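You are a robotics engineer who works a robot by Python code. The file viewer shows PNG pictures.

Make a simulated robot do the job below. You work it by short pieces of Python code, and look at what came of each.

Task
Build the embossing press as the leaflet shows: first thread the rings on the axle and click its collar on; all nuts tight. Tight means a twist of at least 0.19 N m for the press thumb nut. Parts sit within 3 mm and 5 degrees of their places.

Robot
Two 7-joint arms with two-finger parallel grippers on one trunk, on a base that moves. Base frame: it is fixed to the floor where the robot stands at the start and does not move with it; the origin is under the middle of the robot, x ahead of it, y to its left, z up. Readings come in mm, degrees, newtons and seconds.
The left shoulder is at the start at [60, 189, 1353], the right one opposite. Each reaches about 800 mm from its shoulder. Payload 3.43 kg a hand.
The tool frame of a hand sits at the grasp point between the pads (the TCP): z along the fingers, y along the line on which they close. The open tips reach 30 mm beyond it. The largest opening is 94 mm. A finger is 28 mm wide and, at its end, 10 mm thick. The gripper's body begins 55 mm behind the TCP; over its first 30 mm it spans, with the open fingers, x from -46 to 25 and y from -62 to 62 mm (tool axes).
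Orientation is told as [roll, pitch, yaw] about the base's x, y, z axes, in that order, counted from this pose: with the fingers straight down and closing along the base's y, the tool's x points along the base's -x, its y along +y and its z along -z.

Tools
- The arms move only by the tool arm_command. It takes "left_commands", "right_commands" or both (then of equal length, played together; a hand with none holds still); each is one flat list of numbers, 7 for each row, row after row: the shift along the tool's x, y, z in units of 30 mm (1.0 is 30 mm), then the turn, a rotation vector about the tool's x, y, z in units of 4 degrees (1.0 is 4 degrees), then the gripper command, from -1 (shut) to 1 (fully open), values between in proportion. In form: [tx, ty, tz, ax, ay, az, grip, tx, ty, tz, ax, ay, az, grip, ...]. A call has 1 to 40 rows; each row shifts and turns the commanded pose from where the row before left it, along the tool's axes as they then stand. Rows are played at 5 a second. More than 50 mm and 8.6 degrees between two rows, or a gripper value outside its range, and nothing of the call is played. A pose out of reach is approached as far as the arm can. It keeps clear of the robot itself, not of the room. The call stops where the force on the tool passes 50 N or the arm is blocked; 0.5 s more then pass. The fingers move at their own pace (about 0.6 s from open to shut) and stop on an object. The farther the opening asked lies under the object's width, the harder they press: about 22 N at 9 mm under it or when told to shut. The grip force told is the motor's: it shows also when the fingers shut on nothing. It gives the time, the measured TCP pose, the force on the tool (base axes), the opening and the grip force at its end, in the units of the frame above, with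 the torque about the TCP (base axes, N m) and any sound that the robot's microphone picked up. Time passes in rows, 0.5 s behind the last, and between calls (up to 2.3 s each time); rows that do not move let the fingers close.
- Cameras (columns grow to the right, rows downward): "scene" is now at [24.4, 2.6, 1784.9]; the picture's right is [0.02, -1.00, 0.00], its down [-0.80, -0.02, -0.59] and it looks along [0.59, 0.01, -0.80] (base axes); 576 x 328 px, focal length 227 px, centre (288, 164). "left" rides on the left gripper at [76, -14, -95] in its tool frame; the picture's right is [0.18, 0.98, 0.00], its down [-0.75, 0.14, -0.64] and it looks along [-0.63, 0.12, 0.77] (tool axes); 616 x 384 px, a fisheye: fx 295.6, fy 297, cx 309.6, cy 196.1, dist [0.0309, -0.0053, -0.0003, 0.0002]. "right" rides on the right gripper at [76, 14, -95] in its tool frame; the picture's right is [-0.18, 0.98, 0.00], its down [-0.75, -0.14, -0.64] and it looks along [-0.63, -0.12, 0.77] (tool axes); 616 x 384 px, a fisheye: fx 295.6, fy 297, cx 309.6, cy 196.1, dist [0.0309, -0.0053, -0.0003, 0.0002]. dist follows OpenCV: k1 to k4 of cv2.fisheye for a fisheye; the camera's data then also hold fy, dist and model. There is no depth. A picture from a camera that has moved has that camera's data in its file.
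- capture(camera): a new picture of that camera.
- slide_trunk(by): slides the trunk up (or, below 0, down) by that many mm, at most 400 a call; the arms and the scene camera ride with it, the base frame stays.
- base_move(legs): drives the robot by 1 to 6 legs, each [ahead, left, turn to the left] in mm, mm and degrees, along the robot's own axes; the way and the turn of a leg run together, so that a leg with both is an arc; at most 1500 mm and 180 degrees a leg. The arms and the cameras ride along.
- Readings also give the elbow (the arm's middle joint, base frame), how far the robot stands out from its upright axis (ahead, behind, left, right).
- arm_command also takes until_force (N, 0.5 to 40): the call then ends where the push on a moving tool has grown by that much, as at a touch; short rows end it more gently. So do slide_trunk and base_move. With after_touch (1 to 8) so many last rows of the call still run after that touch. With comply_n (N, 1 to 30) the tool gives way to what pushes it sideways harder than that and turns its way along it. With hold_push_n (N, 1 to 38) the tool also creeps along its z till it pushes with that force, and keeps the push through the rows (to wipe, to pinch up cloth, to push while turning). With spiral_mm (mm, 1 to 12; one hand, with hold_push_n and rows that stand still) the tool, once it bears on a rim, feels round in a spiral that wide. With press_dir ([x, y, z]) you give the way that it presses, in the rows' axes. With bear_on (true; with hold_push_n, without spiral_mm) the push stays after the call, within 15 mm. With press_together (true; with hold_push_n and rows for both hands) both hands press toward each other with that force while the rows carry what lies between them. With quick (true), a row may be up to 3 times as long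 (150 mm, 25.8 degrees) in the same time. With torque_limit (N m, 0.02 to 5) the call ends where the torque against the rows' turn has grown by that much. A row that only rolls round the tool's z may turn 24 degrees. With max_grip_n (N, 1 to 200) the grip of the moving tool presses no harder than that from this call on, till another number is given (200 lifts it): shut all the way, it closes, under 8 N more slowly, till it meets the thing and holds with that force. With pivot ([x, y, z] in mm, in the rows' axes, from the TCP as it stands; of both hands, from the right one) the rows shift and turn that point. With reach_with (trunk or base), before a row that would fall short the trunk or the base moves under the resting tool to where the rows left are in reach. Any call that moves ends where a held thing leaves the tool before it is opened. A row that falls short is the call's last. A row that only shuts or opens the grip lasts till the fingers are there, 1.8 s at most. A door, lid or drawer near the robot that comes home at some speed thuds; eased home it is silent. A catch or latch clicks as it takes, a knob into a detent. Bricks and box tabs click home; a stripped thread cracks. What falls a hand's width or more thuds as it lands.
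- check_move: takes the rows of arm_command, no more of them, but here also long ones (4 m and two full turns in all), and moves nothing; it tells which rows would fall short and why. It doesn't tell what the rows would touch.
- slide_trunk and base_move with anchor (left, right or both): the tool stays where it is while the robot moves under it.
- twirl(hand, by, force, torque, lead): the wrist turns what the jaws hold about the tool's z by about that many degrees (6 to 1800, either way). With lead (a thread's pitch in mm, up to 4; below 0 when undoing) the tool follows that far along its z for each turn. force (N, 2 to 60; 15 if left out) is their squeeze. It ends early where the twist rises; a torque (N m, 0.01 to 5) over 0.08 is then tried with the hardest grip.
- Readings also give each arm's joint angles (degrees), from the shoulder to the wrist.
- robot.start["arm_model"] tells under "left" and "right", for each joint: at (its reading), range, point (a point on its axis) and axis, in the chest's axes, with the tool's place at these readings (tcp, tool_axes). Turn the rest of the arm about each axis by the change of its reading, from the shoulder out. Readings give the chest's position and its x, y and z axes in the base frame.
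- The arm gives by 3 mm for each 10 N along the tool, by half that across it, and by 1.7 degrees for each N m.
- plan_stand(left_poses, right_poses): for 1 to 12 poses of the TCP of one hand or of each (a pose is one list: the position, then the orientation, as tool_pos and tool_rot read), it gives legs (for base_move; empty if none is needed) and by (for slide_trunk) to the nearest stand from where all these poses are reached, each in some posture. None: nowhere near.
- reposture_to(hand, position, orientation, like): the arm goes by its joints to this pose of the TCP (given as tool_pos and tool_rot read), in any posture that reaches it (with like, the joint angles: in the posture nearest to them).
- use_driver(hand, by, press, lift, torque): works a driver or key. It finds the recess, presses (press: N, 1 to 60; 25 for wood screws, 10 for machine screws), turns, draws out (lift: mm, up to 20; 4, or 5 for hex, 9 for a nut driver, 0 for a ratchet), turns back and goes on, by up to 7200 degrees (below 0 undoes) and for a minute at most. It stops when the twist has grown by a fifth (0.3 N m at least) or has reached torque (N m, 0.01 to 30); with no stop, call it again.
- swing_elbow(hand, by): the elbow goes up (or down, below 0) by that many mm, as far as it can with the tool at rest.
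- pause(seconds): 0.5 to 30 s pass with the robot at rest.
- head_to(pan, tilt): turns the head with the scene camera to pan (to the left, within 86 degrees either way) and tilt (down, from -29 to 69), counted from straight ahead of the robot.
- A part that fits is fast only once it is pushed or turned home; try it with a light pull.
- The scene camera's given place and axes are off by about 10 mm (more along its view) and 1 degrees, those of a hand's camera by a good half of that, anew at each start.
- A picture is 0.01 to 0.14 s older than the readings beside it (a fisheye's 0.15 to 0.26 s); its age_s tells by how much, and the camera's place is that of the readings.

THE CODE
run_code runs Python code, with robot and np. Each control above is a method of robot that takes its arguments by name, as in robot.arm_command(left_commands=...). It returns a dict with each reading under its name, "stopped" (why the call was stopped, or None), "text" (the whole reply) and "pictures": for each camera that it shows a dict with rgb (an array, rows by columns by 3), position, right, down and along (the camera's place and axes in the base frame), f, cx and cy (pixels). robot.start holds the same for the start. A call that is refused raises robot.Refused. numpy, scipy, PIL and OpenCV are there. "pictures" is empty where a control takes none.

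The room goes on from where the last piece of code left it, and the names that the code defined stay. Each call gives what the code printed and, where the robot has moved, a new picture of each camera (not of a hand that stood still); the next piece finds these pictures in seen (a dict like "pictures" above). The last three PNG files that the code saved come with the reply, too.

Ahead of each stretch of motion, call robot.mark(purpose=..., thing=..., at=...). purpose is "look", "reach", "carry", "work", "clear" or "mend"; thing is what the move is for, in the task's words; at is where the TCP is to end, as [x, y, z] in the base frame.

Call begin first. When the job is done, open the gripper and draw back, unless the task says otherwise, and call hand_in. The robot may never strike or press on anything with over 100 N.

Request:
begin()

```text
The code runs in /workdir/runs/start0.
t: 0.0
left_tool_pos: [360.4, 207.1, 1268.7]
left_tool_rot: [0.0, 0.1, 0.0]
left_ft_force: [0.4, 0.0, -0.6]
left_wrist_torque: [0.0, 0.01, 0.04]
left_grip_width: 94.1
left_finger_force: 0.1
left_joint angles: [3.2, 8.6, 4.8, 125.4, 0.0, 41.1, -3.2]
left_elbow: [152.5, 193.4, 1657.2]
right_tool_pos: [345.5, -61.1, 1282.0]
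right_tool_rot: [0.0, 0.0, 0.0]
right_ft_force: [-0.5, 0.1, 0.3]
right_wrist_torque: [0.01, 0.02, -0.01]
right_grip_width: 94.1
right_finger_force: 0.1
right_joint angles: [-24.2, 7.4, 7.8, 119.9, 0.0, 45.0, 24.2]
right_elbow: [145.0, -147.4, 1658.1]
trunk travel left (down, up): [-925.0, 65.0]
robot x, y, heading: [2.2, -0.5, -0.1]
stands out: [405.0, 230.0, 268.0, 275.0]
chest position: [0.4, 1.1, 1352.7]
chest axes: [[1.0, 0.0, -0.001], [0.0, 1.0, -0.0004], [0.001, 0.0004, 1.0]]
head pan, tilt: [1.4, 53.4]
at 0 s; pictures: scene, right, left
```

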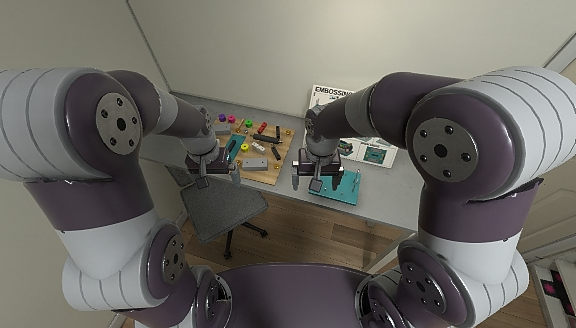

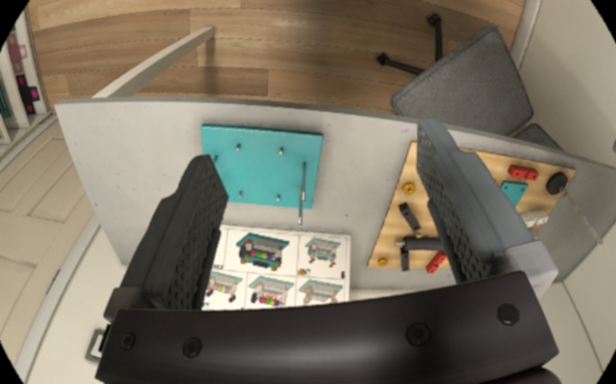

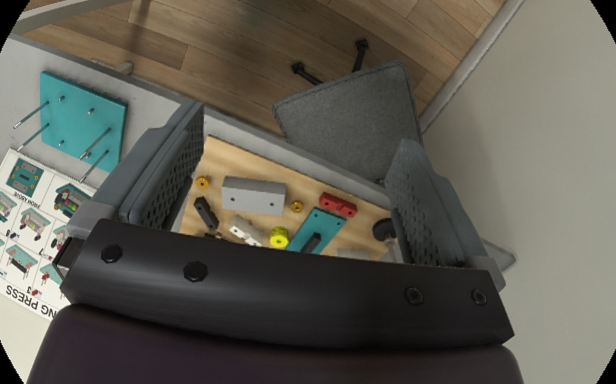

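```python
import numpy as np, cv2, os
from PIL import Image
print(os.getcwd())
S=robot.start
print(S.keys())
for k,p in S['pictures'].items():
    print(k,{a:(b if a!='rgb' else b.shape) for a,b in p.items()})
print(S['arm_model'])
def up(img,name,box=None,s=3):
    im=img if box is None else img[box[1]:box[3],box[0]:box[2]]
    im=cv2.resize(im,None,fx=s,fy=s,interpolation=cv2.INTER_CUBIC)
    Image.fromarray(im).save(name)
up(S['pictures']['scene']['rgb'],'a.png',(160,70,420,230),6)
up(S['pictures']['right']['rgb'],'b.png',(180,100,600,320),4)
up(S['pictures']['left']['rgb'],'c.png',(0,50,420,330),4)
```

```text
/workdir/runs/start0
dict_keys(['stopped', 'text', 't', 'left_tool_pos', 'left_tool_rot', 'left_ft_force', 'left_wrist_torque', 'left_grip_width', 'left_finger_force', 'left_joint angles', 'left_elbow', 'right_tool_pos', 'right_tool_rot', 'right_ft_force', 'right_wrist_torque', 'right_grip_width', 'right_finger_force', 'right_joint angles', 'right_elbow', 'trunk travel left (down, up)', 'robot x, y, heading', 'stands out', 'chest position', 'chest axes', 'head pan, tilt', 'pictures', 'arm_model'])
scene {'position': array([  24.4,    2.6, 1784.9]), 'right': array([ 2.380e-02, -9.997e-01,  3.000e-04]), 'down': array([-0.8035, -0.0193, -0.5949]), 'along': array([ 0.5948,  0.0139, -0.8038]), 'f': 227.3, 'cx': 288.0, 'cy': 164.0, 'age_s': 0.112, 'rgb': (328, 576, 3)}
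right {'position': array([ 269.3,  -47.7, 1375.7]), 'right': array([ 1.840e-01,  9.829e-01, -9.000e-04]), 'down': array([ 0.7544, -0.1406,  0.6411]), 'along': array([ 0.6301, -0.1186, -0.7675]), 'f': 295.6, 'cx': 309.6, 'cy': 196.1, 'fy': 297.0, 'dist': array([ 0.0309, -0.0053, -0.0003,  0.0002]), 'model': 'fisheye', 'age_s': 0.196, 'rgb': (384, 616, 3)}
left {'position': array([ 282.5,  191.2, 1363.6]), 'right': array([-0.1837,  0.983 ,  0.0011]), 'down': array([0.7542, 0.1402, 0.6415]), 'along': array([ 0.6304,  0.1187, -0.7671]), 'f': 295.6, 'cx': 309.6, 'cy': 196.1, 'fy': 297.0, 'dist': array([ 0.0309, -0.0053, -0.0003,  0.0002]), 'model': 'fisheye', 'age_s': 0.156, 'rgb': (384, 616, 3)}
{'left': {'at': [3.22, 8.64, 4.79, 125.44, 0.0, 41.12, -3.22], 'range': [[-129.0, 129.0], [-18.0, 155.0], [-26.0, 95.0], [2.0, 147.0], [-164.0, 164.0], [-115.0, 55.0], [-172.0, 172.0]], 'point': [[58.8, 188.4, -99.5], [58.7, 188.3, 0.5], [82.3, 189.6, 157.5], [152.7, 193.5, 303.9], [235.7, 198.2, 261.6], [356.6, 205.1, 123.2], [356.7, 205.1, 53.2]], 'axis': [[-0.001, -0.0004, 1.0], [-0.0562, 0.9984, 0.0003], [-0.0562, 0.9984, 0.0003], [-0.0562, 0.9984, 0.0003], [-0.6574, -0.0372, 0.7526], [-0.0561, 0.9984, 0.0003], [-0.001, -0.0004, 1.0]], 'slides': [False, False, False, False, False, False, False], 'tcp': [356.8, 205.1, -81.8], 'tool_axes': [[-1.0, 0.0, -0.001], [0.0, 1.0, 0.0004], [0.001, 0.0004, -1.0]]}, 'right': {'at': [-24.24, 7.39, 7.76, 119.85, 0.0, 44.99, 24.23], 'range': [[-129.0, 129.0], [-18.0, 155.0], [-26.0, 95.0], [2.0, 147.0], [-164.0, 164.0], [-115.0, 55.0], [-172.0, 172.0]], 'point': [[58.8, -189.3, -99.6], [58.7, -189.3, 0.4], [77.2, -181.0, 157.9], [145.4, -150.3, 302.1], [223.6, -115.0, 265.5], [342.3, -61.6, 135.6], [342.4, -61.6, 65.6]], 'axis': [[0.001, 0.0004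, -1.0], [-0.4105, 0.9118, -0.0001], [-0.4105, 0.9118, -0.0001], [-0.4105, 0.9118, -0.0001], [0.6454, 0.2905, -0.7065], [-0.4106, 0.9118, -0.0001], [0.001, 0.0003, -1.0]], 'slides': [False, False, False, False, False, False, False], 'tcp': [342.5, -61.5, -69.4], 'tool_axes': [[-1.0, -0.0001, -0.001], [-0.0001, 1.0, 0.0003], [0.001, 0.0003, -1.0]]}}
at 0 s; pictures: a.png, b.png, c.png
```

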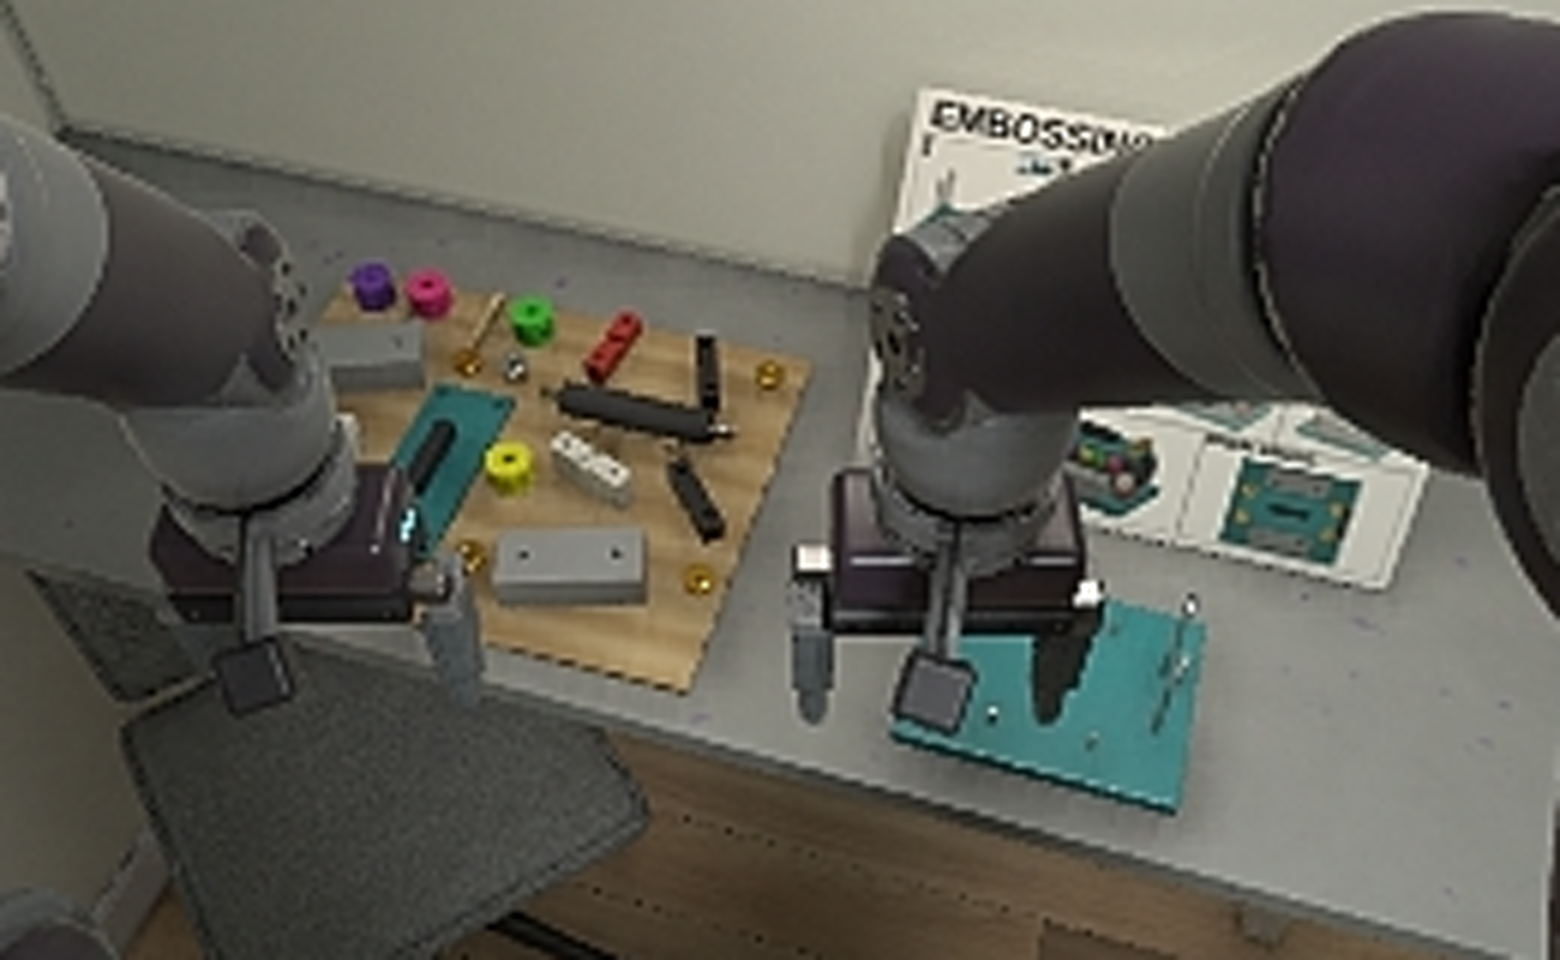

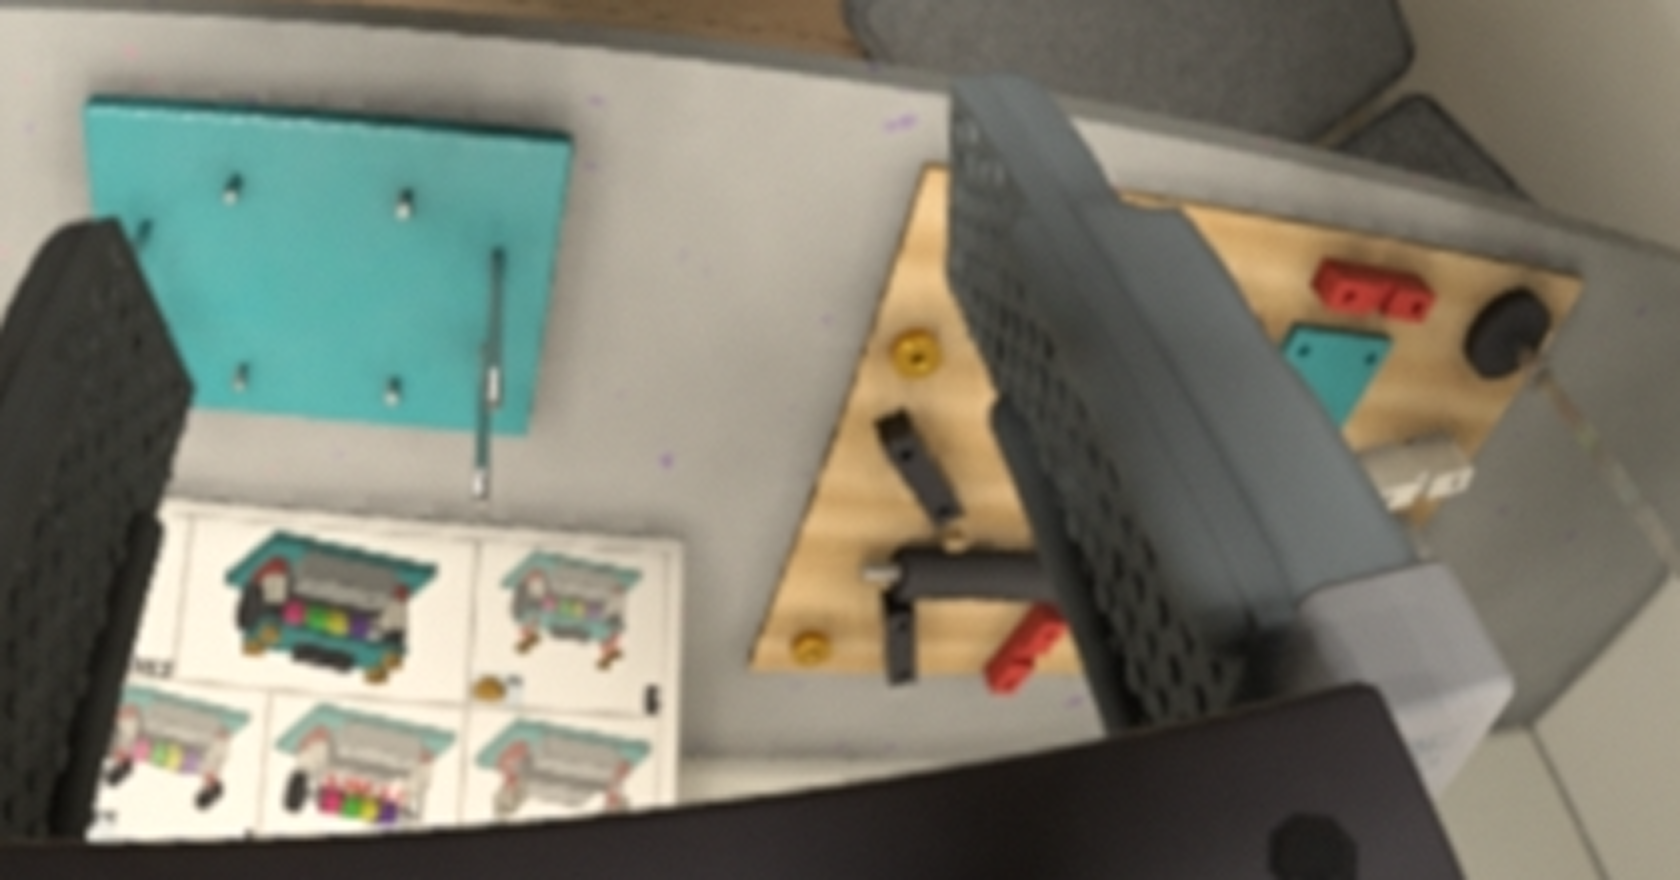

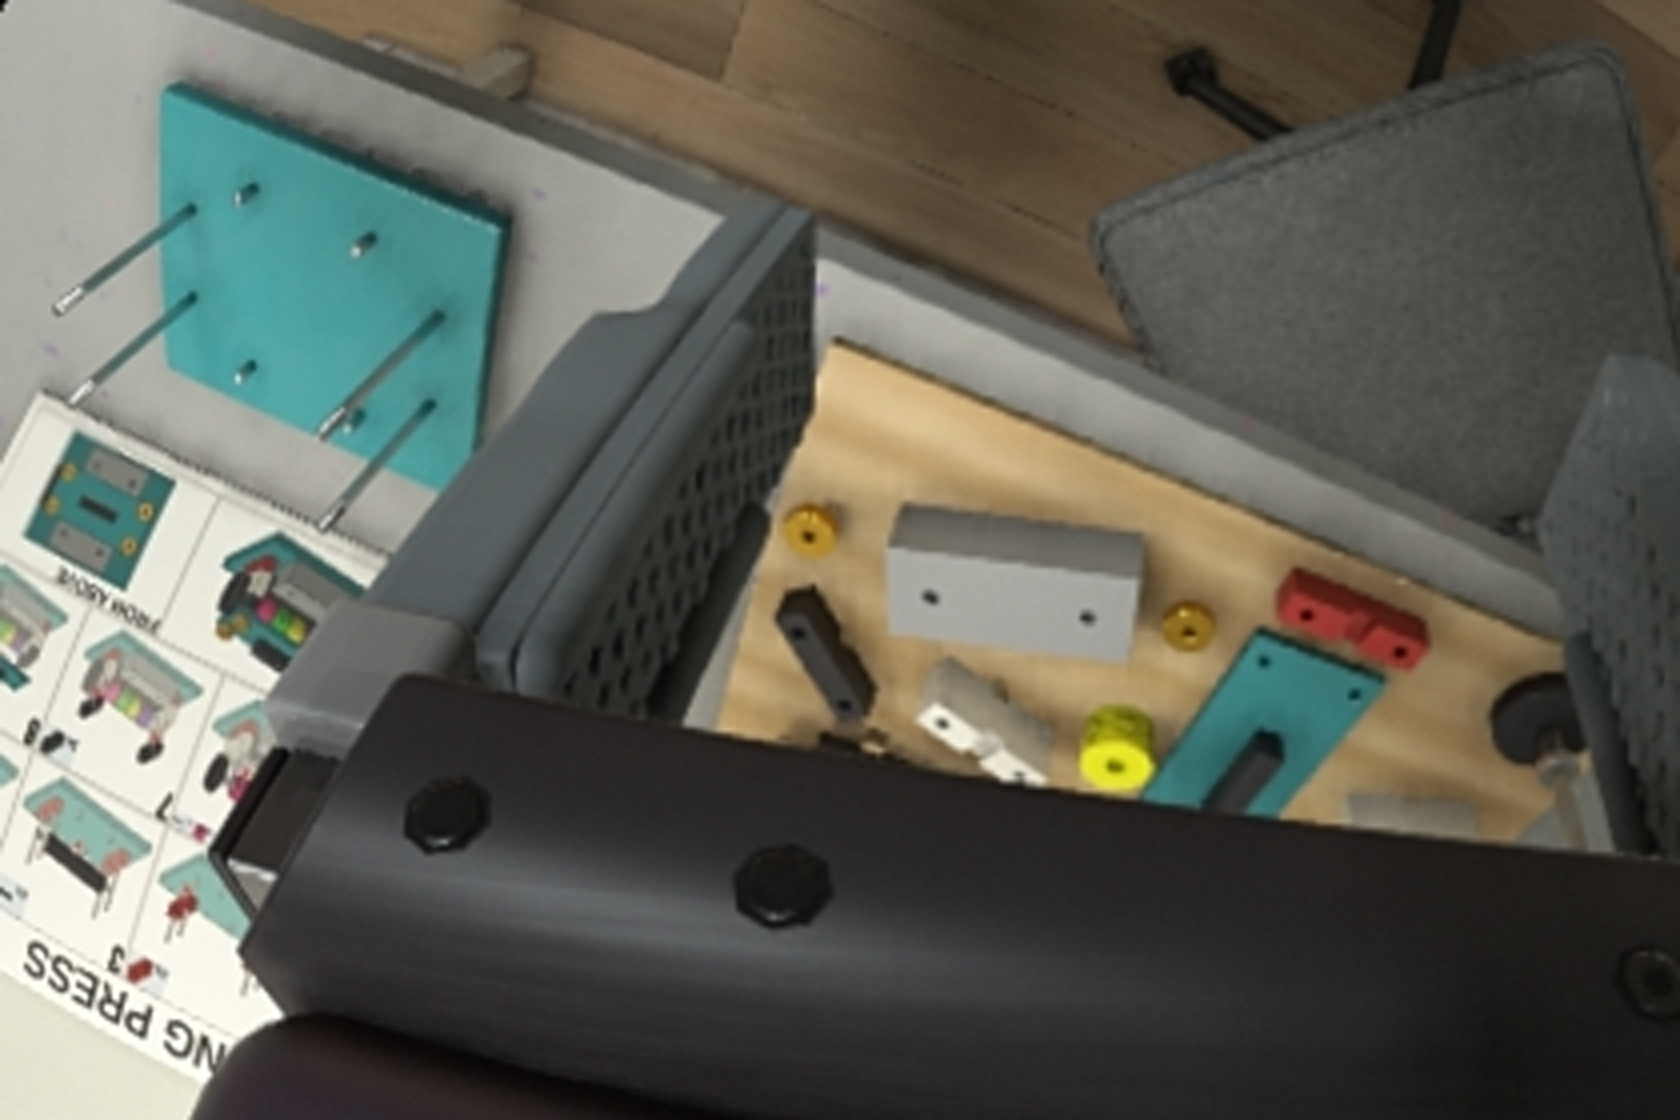

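```python
from scipy.spatial.transform import Rotation as Rot
from scipy.optimize import least_squares
import pickle
def camR(p):
    R=np.array([p['right'],p['down'],p['along']],float).T
    U,_,Vt=np.linalg.svd(R); return U@Vt
def ray(p,u,v):
    x=(u-p['cx'])/p['f']; y=(v-p['cy'])/p.get('fy',p['f'])
    if p.get('model')=='fisheye':
        td=np.hypot(x,y); k=p['dist']; t=td
        for _ in range(20):
            t=td/(1+k[0]*t**2+k[1]*t**4+k[2]*t**6+k[3]*t**8)
        d=np.array([np.sin(t)*x/max(td,1e-9),np.sin(t)*y/max(td,1e-9),np.cos(t)])
    else:
        d=np.array([x,y,1.]); d/=np.linalg.norm(d)
    return np.array(p['position'],float), camR(p)@d
def proj(p,P):
    P=np.asarray(P,float); c=(P-p['position'])@camR(p)
    X,Y,Z=c[...,0],c[...,1],c[...,2]
    if p.get('model')=='fisheye':
        r=np.hypot(X,Y); t=np.arctan2(r,Z); k=p['dist']
        td=t*(1+k[0]*t**2+k[1]*t**4+k[2]*t**6+k[3]*t**8)
        s=td/np.maximum(r,1e-9)
        return np.stack([p['cx']+p['f']*X*s,p['cy']+p['fy']*Y*s],-1)
    return np.stack([p['cx']+p['f']*X/Z,p['cy']+p['f']*Y/Z],-1)
def onz(p,u,v,z):
    o,d=ray(p,u,v); return o+d*(z-o[2])/d[2]
def tri(obs):
    A=np.zeros((3,3));b=np.zeros(3)
    for p,u,v in obs:
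        o,d=ray(p,u,v); M=np.eye(3)-np.outer(d,d); A+=M; b+=M@o
    P=np.linalg.solve(A,b)
    return P,[np.round(proj(p,P)-[u,v],1) for p,u,v in obs]
P0=S['pictures']
def un(box,s,x,y): return (box[0]+(x+.5)/s-.5, box[1]+(y+.5)/s-.5)
A=lambda x,y:(P0['scene'],)+un((160,70),6,x,y)
B=lambda x,y:(P0['right'],)+un((180,100),4,x,y)
C=lambda x,y:(P0['left'],)+un((0,50),4,x,y)
np.set_printoptions(precision=1,suppress=True,linewidth=160)
for n,o in dict(plateNR=[A(1178,803),B(88,108),C(163,95)],plateNL=[A(893,732),B(572,145),C(500,232)],
  boardNR=[A(690,690),B(925,168),C(835,345)],nut=[A(700,577),B(915,357),C(810,535)],
  rodtipLN=[B(492,402),C(322,436)],rodtipLF=[B(479,495),C(325,526)],rodbaseLN=[B(497,250),C(440,316)],
  pinNL=[B(404,214),C(356,252)],leafNR=[A(1388,588),C(42,394)],boardFR=[A(812,360),B(750,668)],nut2=[A(768,373),B(810,650)],
  red=[B(1350,296),C(1306,615)]).items():
    print(n,*tri(o))
```

```text
plateNR [ 432.7 -253.6  968. ] [array([-0.5,  1.9]), array([-0.8,  0.1]), array([-1. ,  4.3])]
plateNL [485.1 -68.9 971.3] [array([-0.3,  0.7]), array([-0.5, -0.8]), array([-0.5,  2.5])]
boardNR [523.3  72.5 961.9] [array([-0.4,  0.1]), array([-0.7, -0.9]), array([-0.6,  1.4])]
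nut [606.8  66.2 980.9] [array([0.3, 0.3]), array([ 0.3, -1. ]), array([0.1, 1.9])]
rodtipLN [ 526.4 -106.3 1062.7] [array([-0.3, -2.9]), array([-0.5,  2.7])]
rodtipLF [ 570.4 -120.2 1062.5] [array([-0.2, -2.6]), array([-0.5,  2.4])]
rodbaseLN [ 525.1 -105.7  971.8] [array([-0.2, -1.8]), array([-0.3,  1.7])]
pinNL [ 492.5 -135.8  984. ] [array([-0.3, -2.8]), array([-0.5,  2.6])]
leafNR [ 613.  -440.1  960. ] [array([0.1, 2.4]), array([-0.3,  4.6])]
boardFR [870.7 -15.  943.5] [array([ 0.3, -0.1]), array([ 0.6, -0.3])]
nut2 [842.7  21.4 956. ] [array([ 0.5, -0.2]), array([ 1. , -0.6])]
red [595.6 277.8 997.2] [array([-0.1, -0.7]), array([-0.1,  0.8])]
at 0 s; pictures: none, as the robot has not moved
```

```python
def ortho(p,xr,yr,z,s=2,name=None,grid=50,ang=0,org=(0,0)):
    # picture up = +x, left = +y (in a frame turned by ang about org)
    xs=np.arange(xr[1],xr[0],-1/s); ys=np.arange(yr[1],yr[0],-1/s)
    X,Y=np.meshgrid(xs,ys,indexing='ij')
    c,sn=np.cos(np.radians(ang)),np.sin(np.radians(ang))
    W=np.stack([org[0]+c*X-sn*Y,org[1]+sn*X+c*Y,np.full_like(X,z)],-1)
    uv=proj(p,W).astype(np.float32)
    im=cv2.remap(p['rgb'],uv[...,0],uv[...,1],cv2.INTER_CUBIC)
    im=np.ascontiguousarray(im)
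    if grid:
        for x in np.arange(np.ceil(xr[0]/grid)*grid,xr[1],grid):
            r=int(round((xr[1]-x)*s)); cv2.putText(im,'%d'%x,(2,r-2),0,.45,(255,0,0),1,cv2.LINE_AA)
            for y in np.arange(np.ceil(yr[0]/grid)*grid,yr[1],grid):
                cc=int(round((yr[1]-y)*s)); cv2.drawMarker(im,(cc,r),(255,0,0),cv2.MARKER_CROSS,7,1)
        for y in np.arange(np.ceil(yr[0]/grid)*grid,yr[1],grid):
            cc=int(round((yr[1]-y)*s)); cv2.putText(im,'%d'%y,(cc-12,12),0,.45,(255,0,0),1,cv2.LINE_AA)
    if name: Image.fromarray(im).save(name)
    return im
ortho(P0['scene'],(300,1050),(-550,600),960,1.4,'a.png')
ortho(P0['right'],(300,1050),(-550,600),960,1.4,'b.png')
ortho(P0['left'],(300,1050),(-550,600),960,1.4,'c.png');
```

```text
at 0 s; pictures: a.png, b.png, c.png
```

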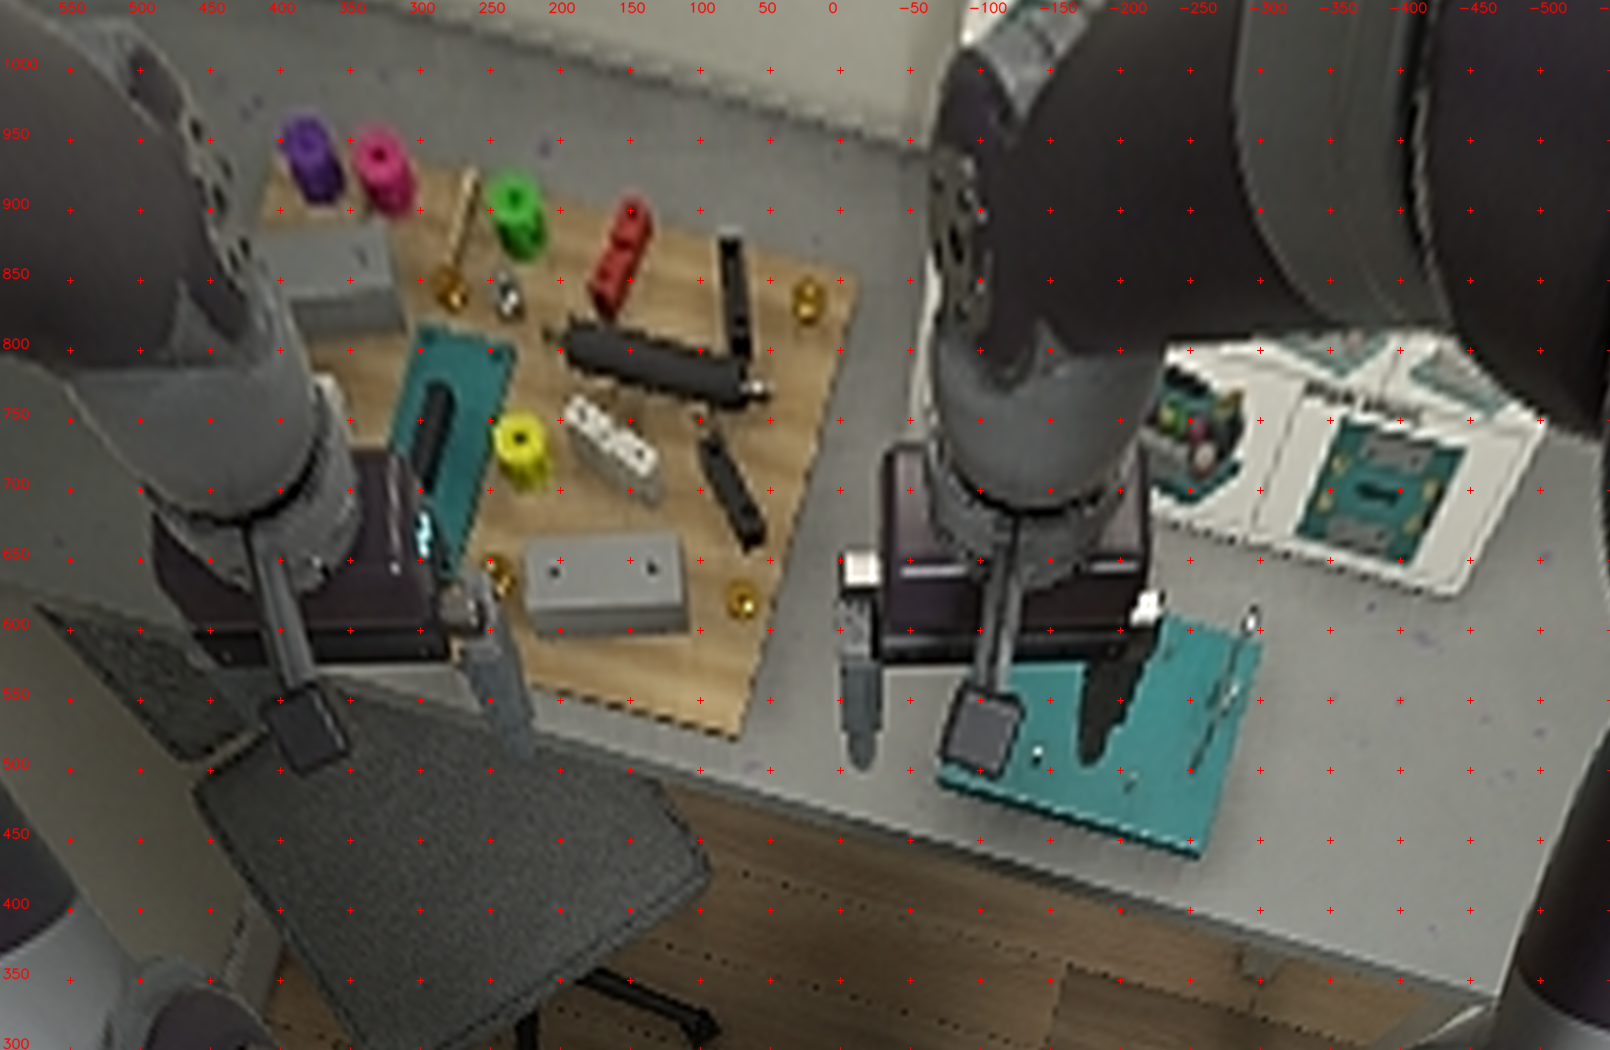

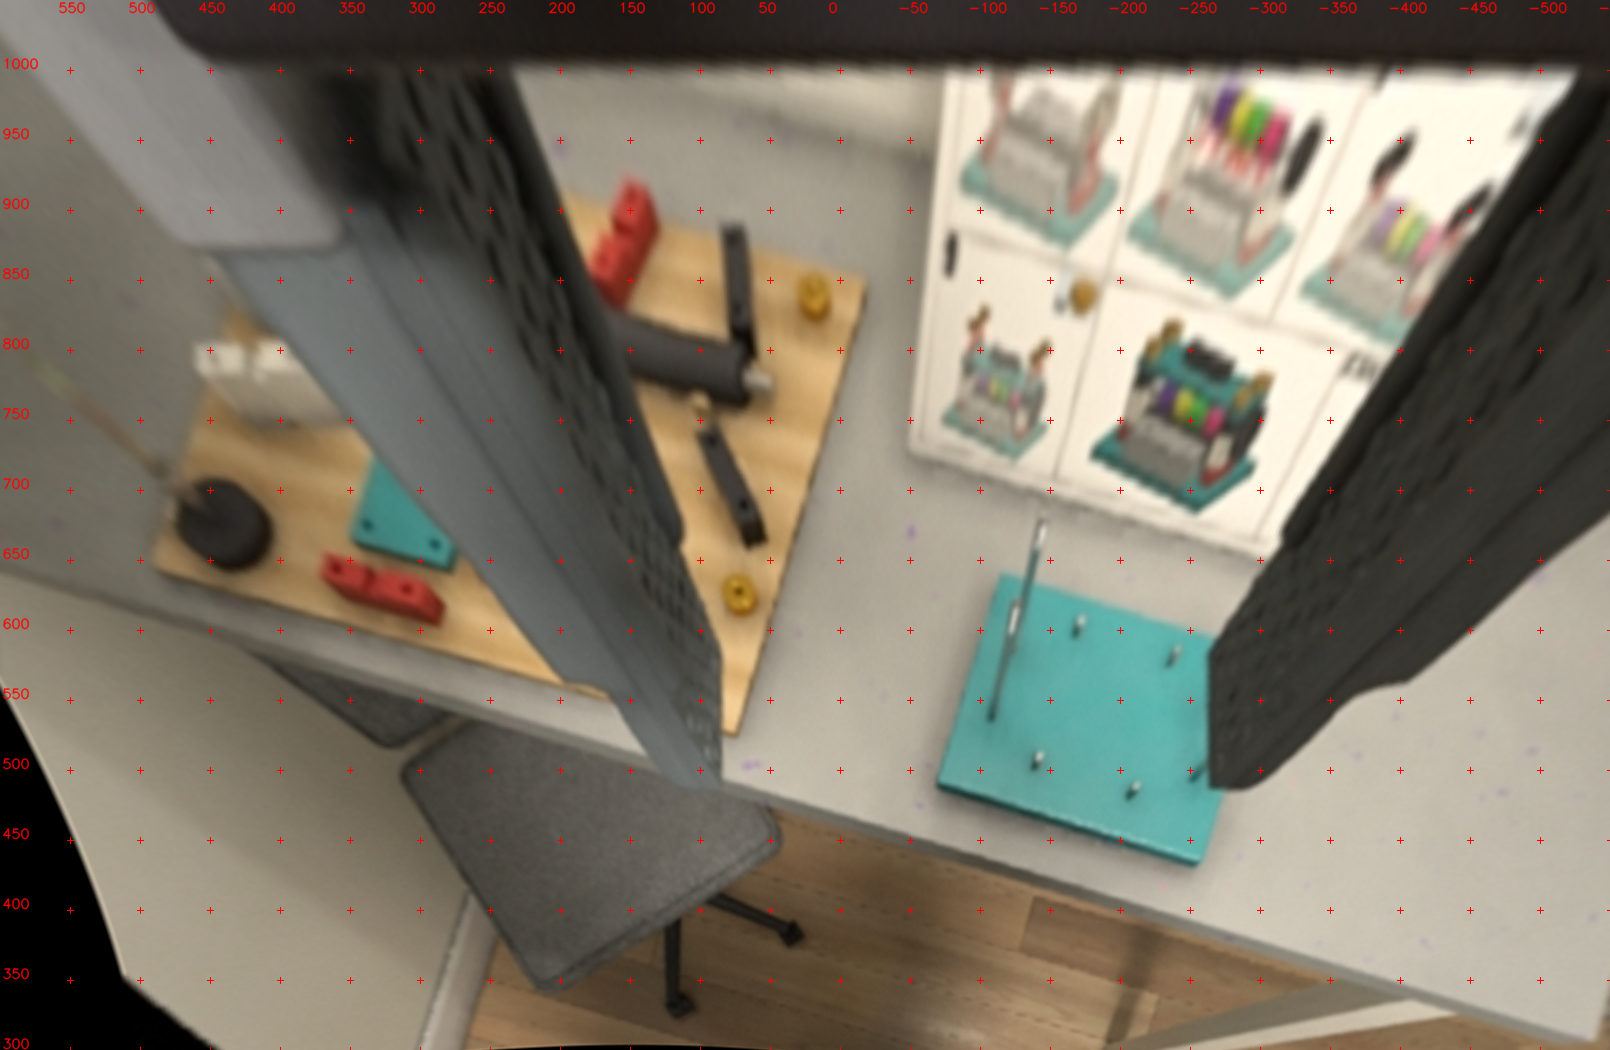

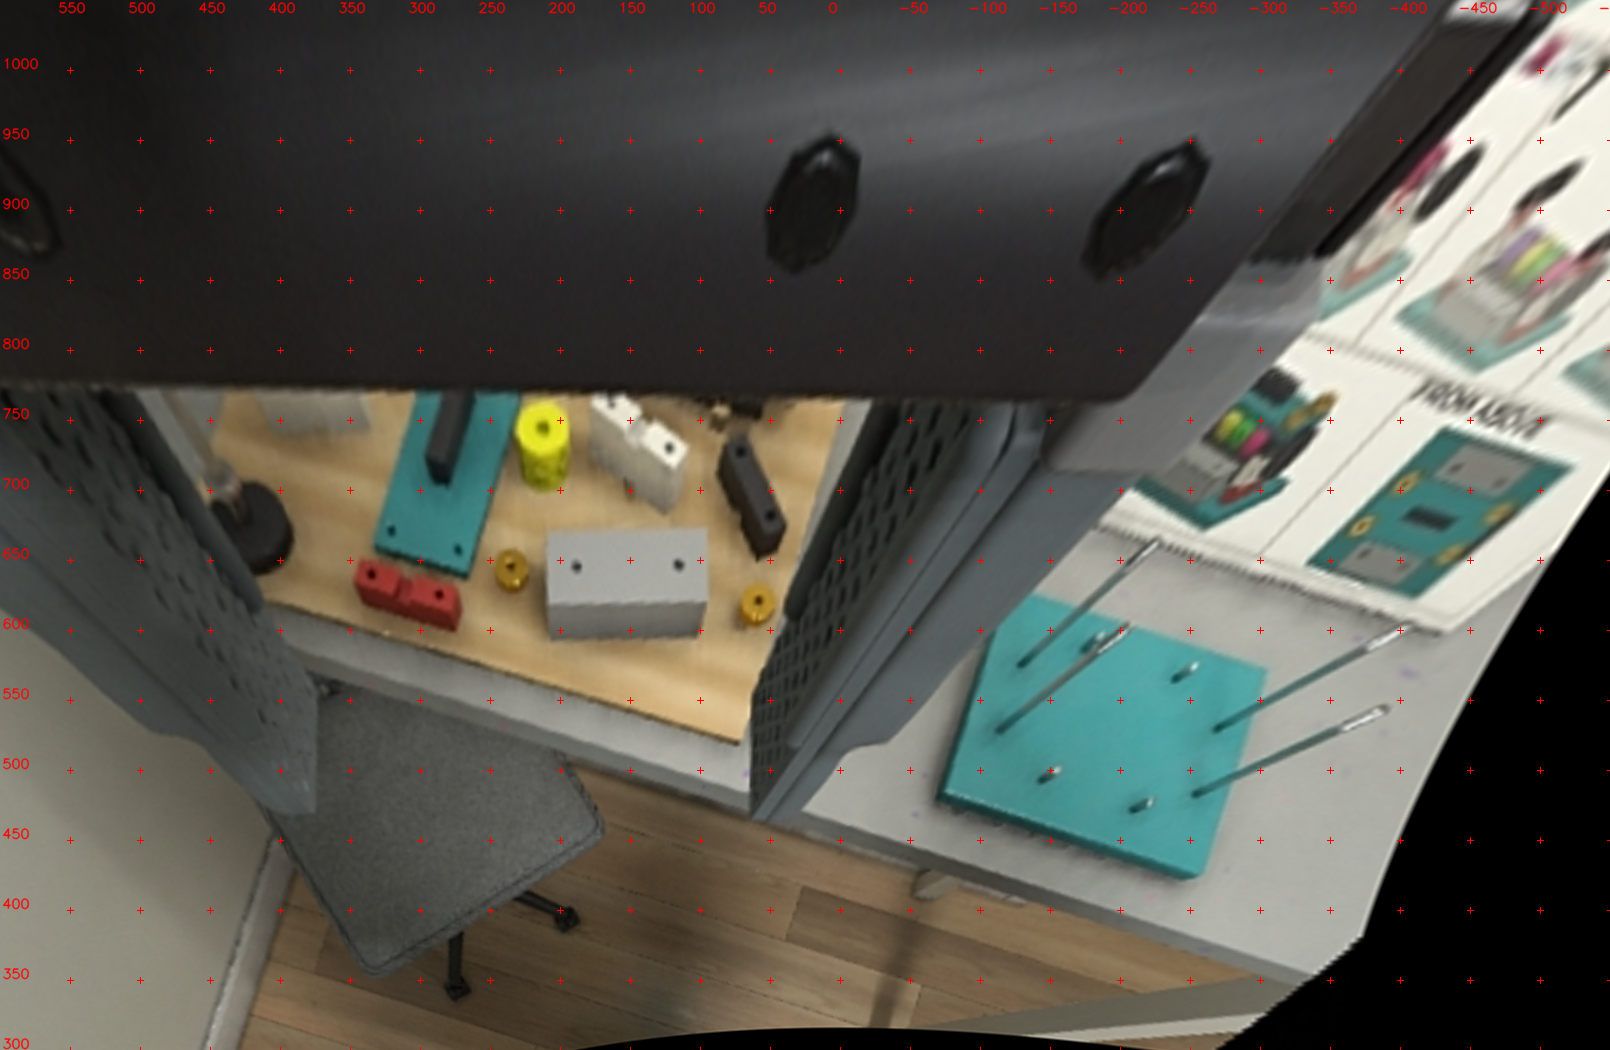

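```python
sc,ri,le=P0['scene'],P0['right'],P0['left']
for n,o in dict(caster1=[(ri,383,60),(le,298,68),(sc,265,234)],caster2=[(ri,434,19),(le,362,46),(sc,227,256)],
  seatA=[(ri,392,101),(le,273,107),(sc,268,204)],seatB=[(ri,496,28),(le,402,63),(sc,202,241)],seatC=[(ri,533,111),(sc,181,192)],
  knob=[B(1507,335),C(1545,720)],
  leaf6=[B(170,510),C(218,500)],).items():
    print(n,*tri(o))
print(onz(sc,*A(62,130)[1:],960),onz(sc,*A(860,292)[1:],960), onz(ri,*B(683,542)[1:],960))
print(onz(ri,57,103,960),onz(ri,415,123,960), onz(ri,600,170,960))
up(sc['rgb'],'a.png',None,3); up(ri['rgb'],'b.png',None,2.6); up(le['rgb'],'c.png',None,2.6)
```

```text
caster1 [632.4 204.8  68.9] [array([-2. ,  0.2]), array([-0.4, -1.8]), array([-1.5, -1.1])]
caster2 [474.1 465.7  42.3] [array([-1.3,  1.3]), array([ 1.2, -3.4]), array([-0.5, -1.5])]
seatA [652.4 144.1 510.1] [array([-0.1,  1.9]), array([-0.7, -0.5]), array([-0.6,  0.8])]
seatB [427.5 494.  516.3] [array([-1.2,  0.1]), array([ 0.6, -2.4]), array([-0.5, -1.4])]
seatC [729.9 703.8 509.7] [array([-0. , -0.2]), array([ 0. , -0.1])]
knob [645.9 405.1 989. ] [array([-0.1, -0.5]), array([-0.1,  0.6])]
leaf6 [ 662.9 -308.8  954.4] [array([-0.1, -0.6]), array([-0.1,  0.6])]
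[1153.3  727.9  960. ] [938.6 -55.1 960. ] [729.8 -47.8 960. ]
[ 307.1 -527.9  960. ] [492.7  81.2 960. ] [658.6 591.  960. ]
at 0 s; pictures: a.png, b.png, c.png
```

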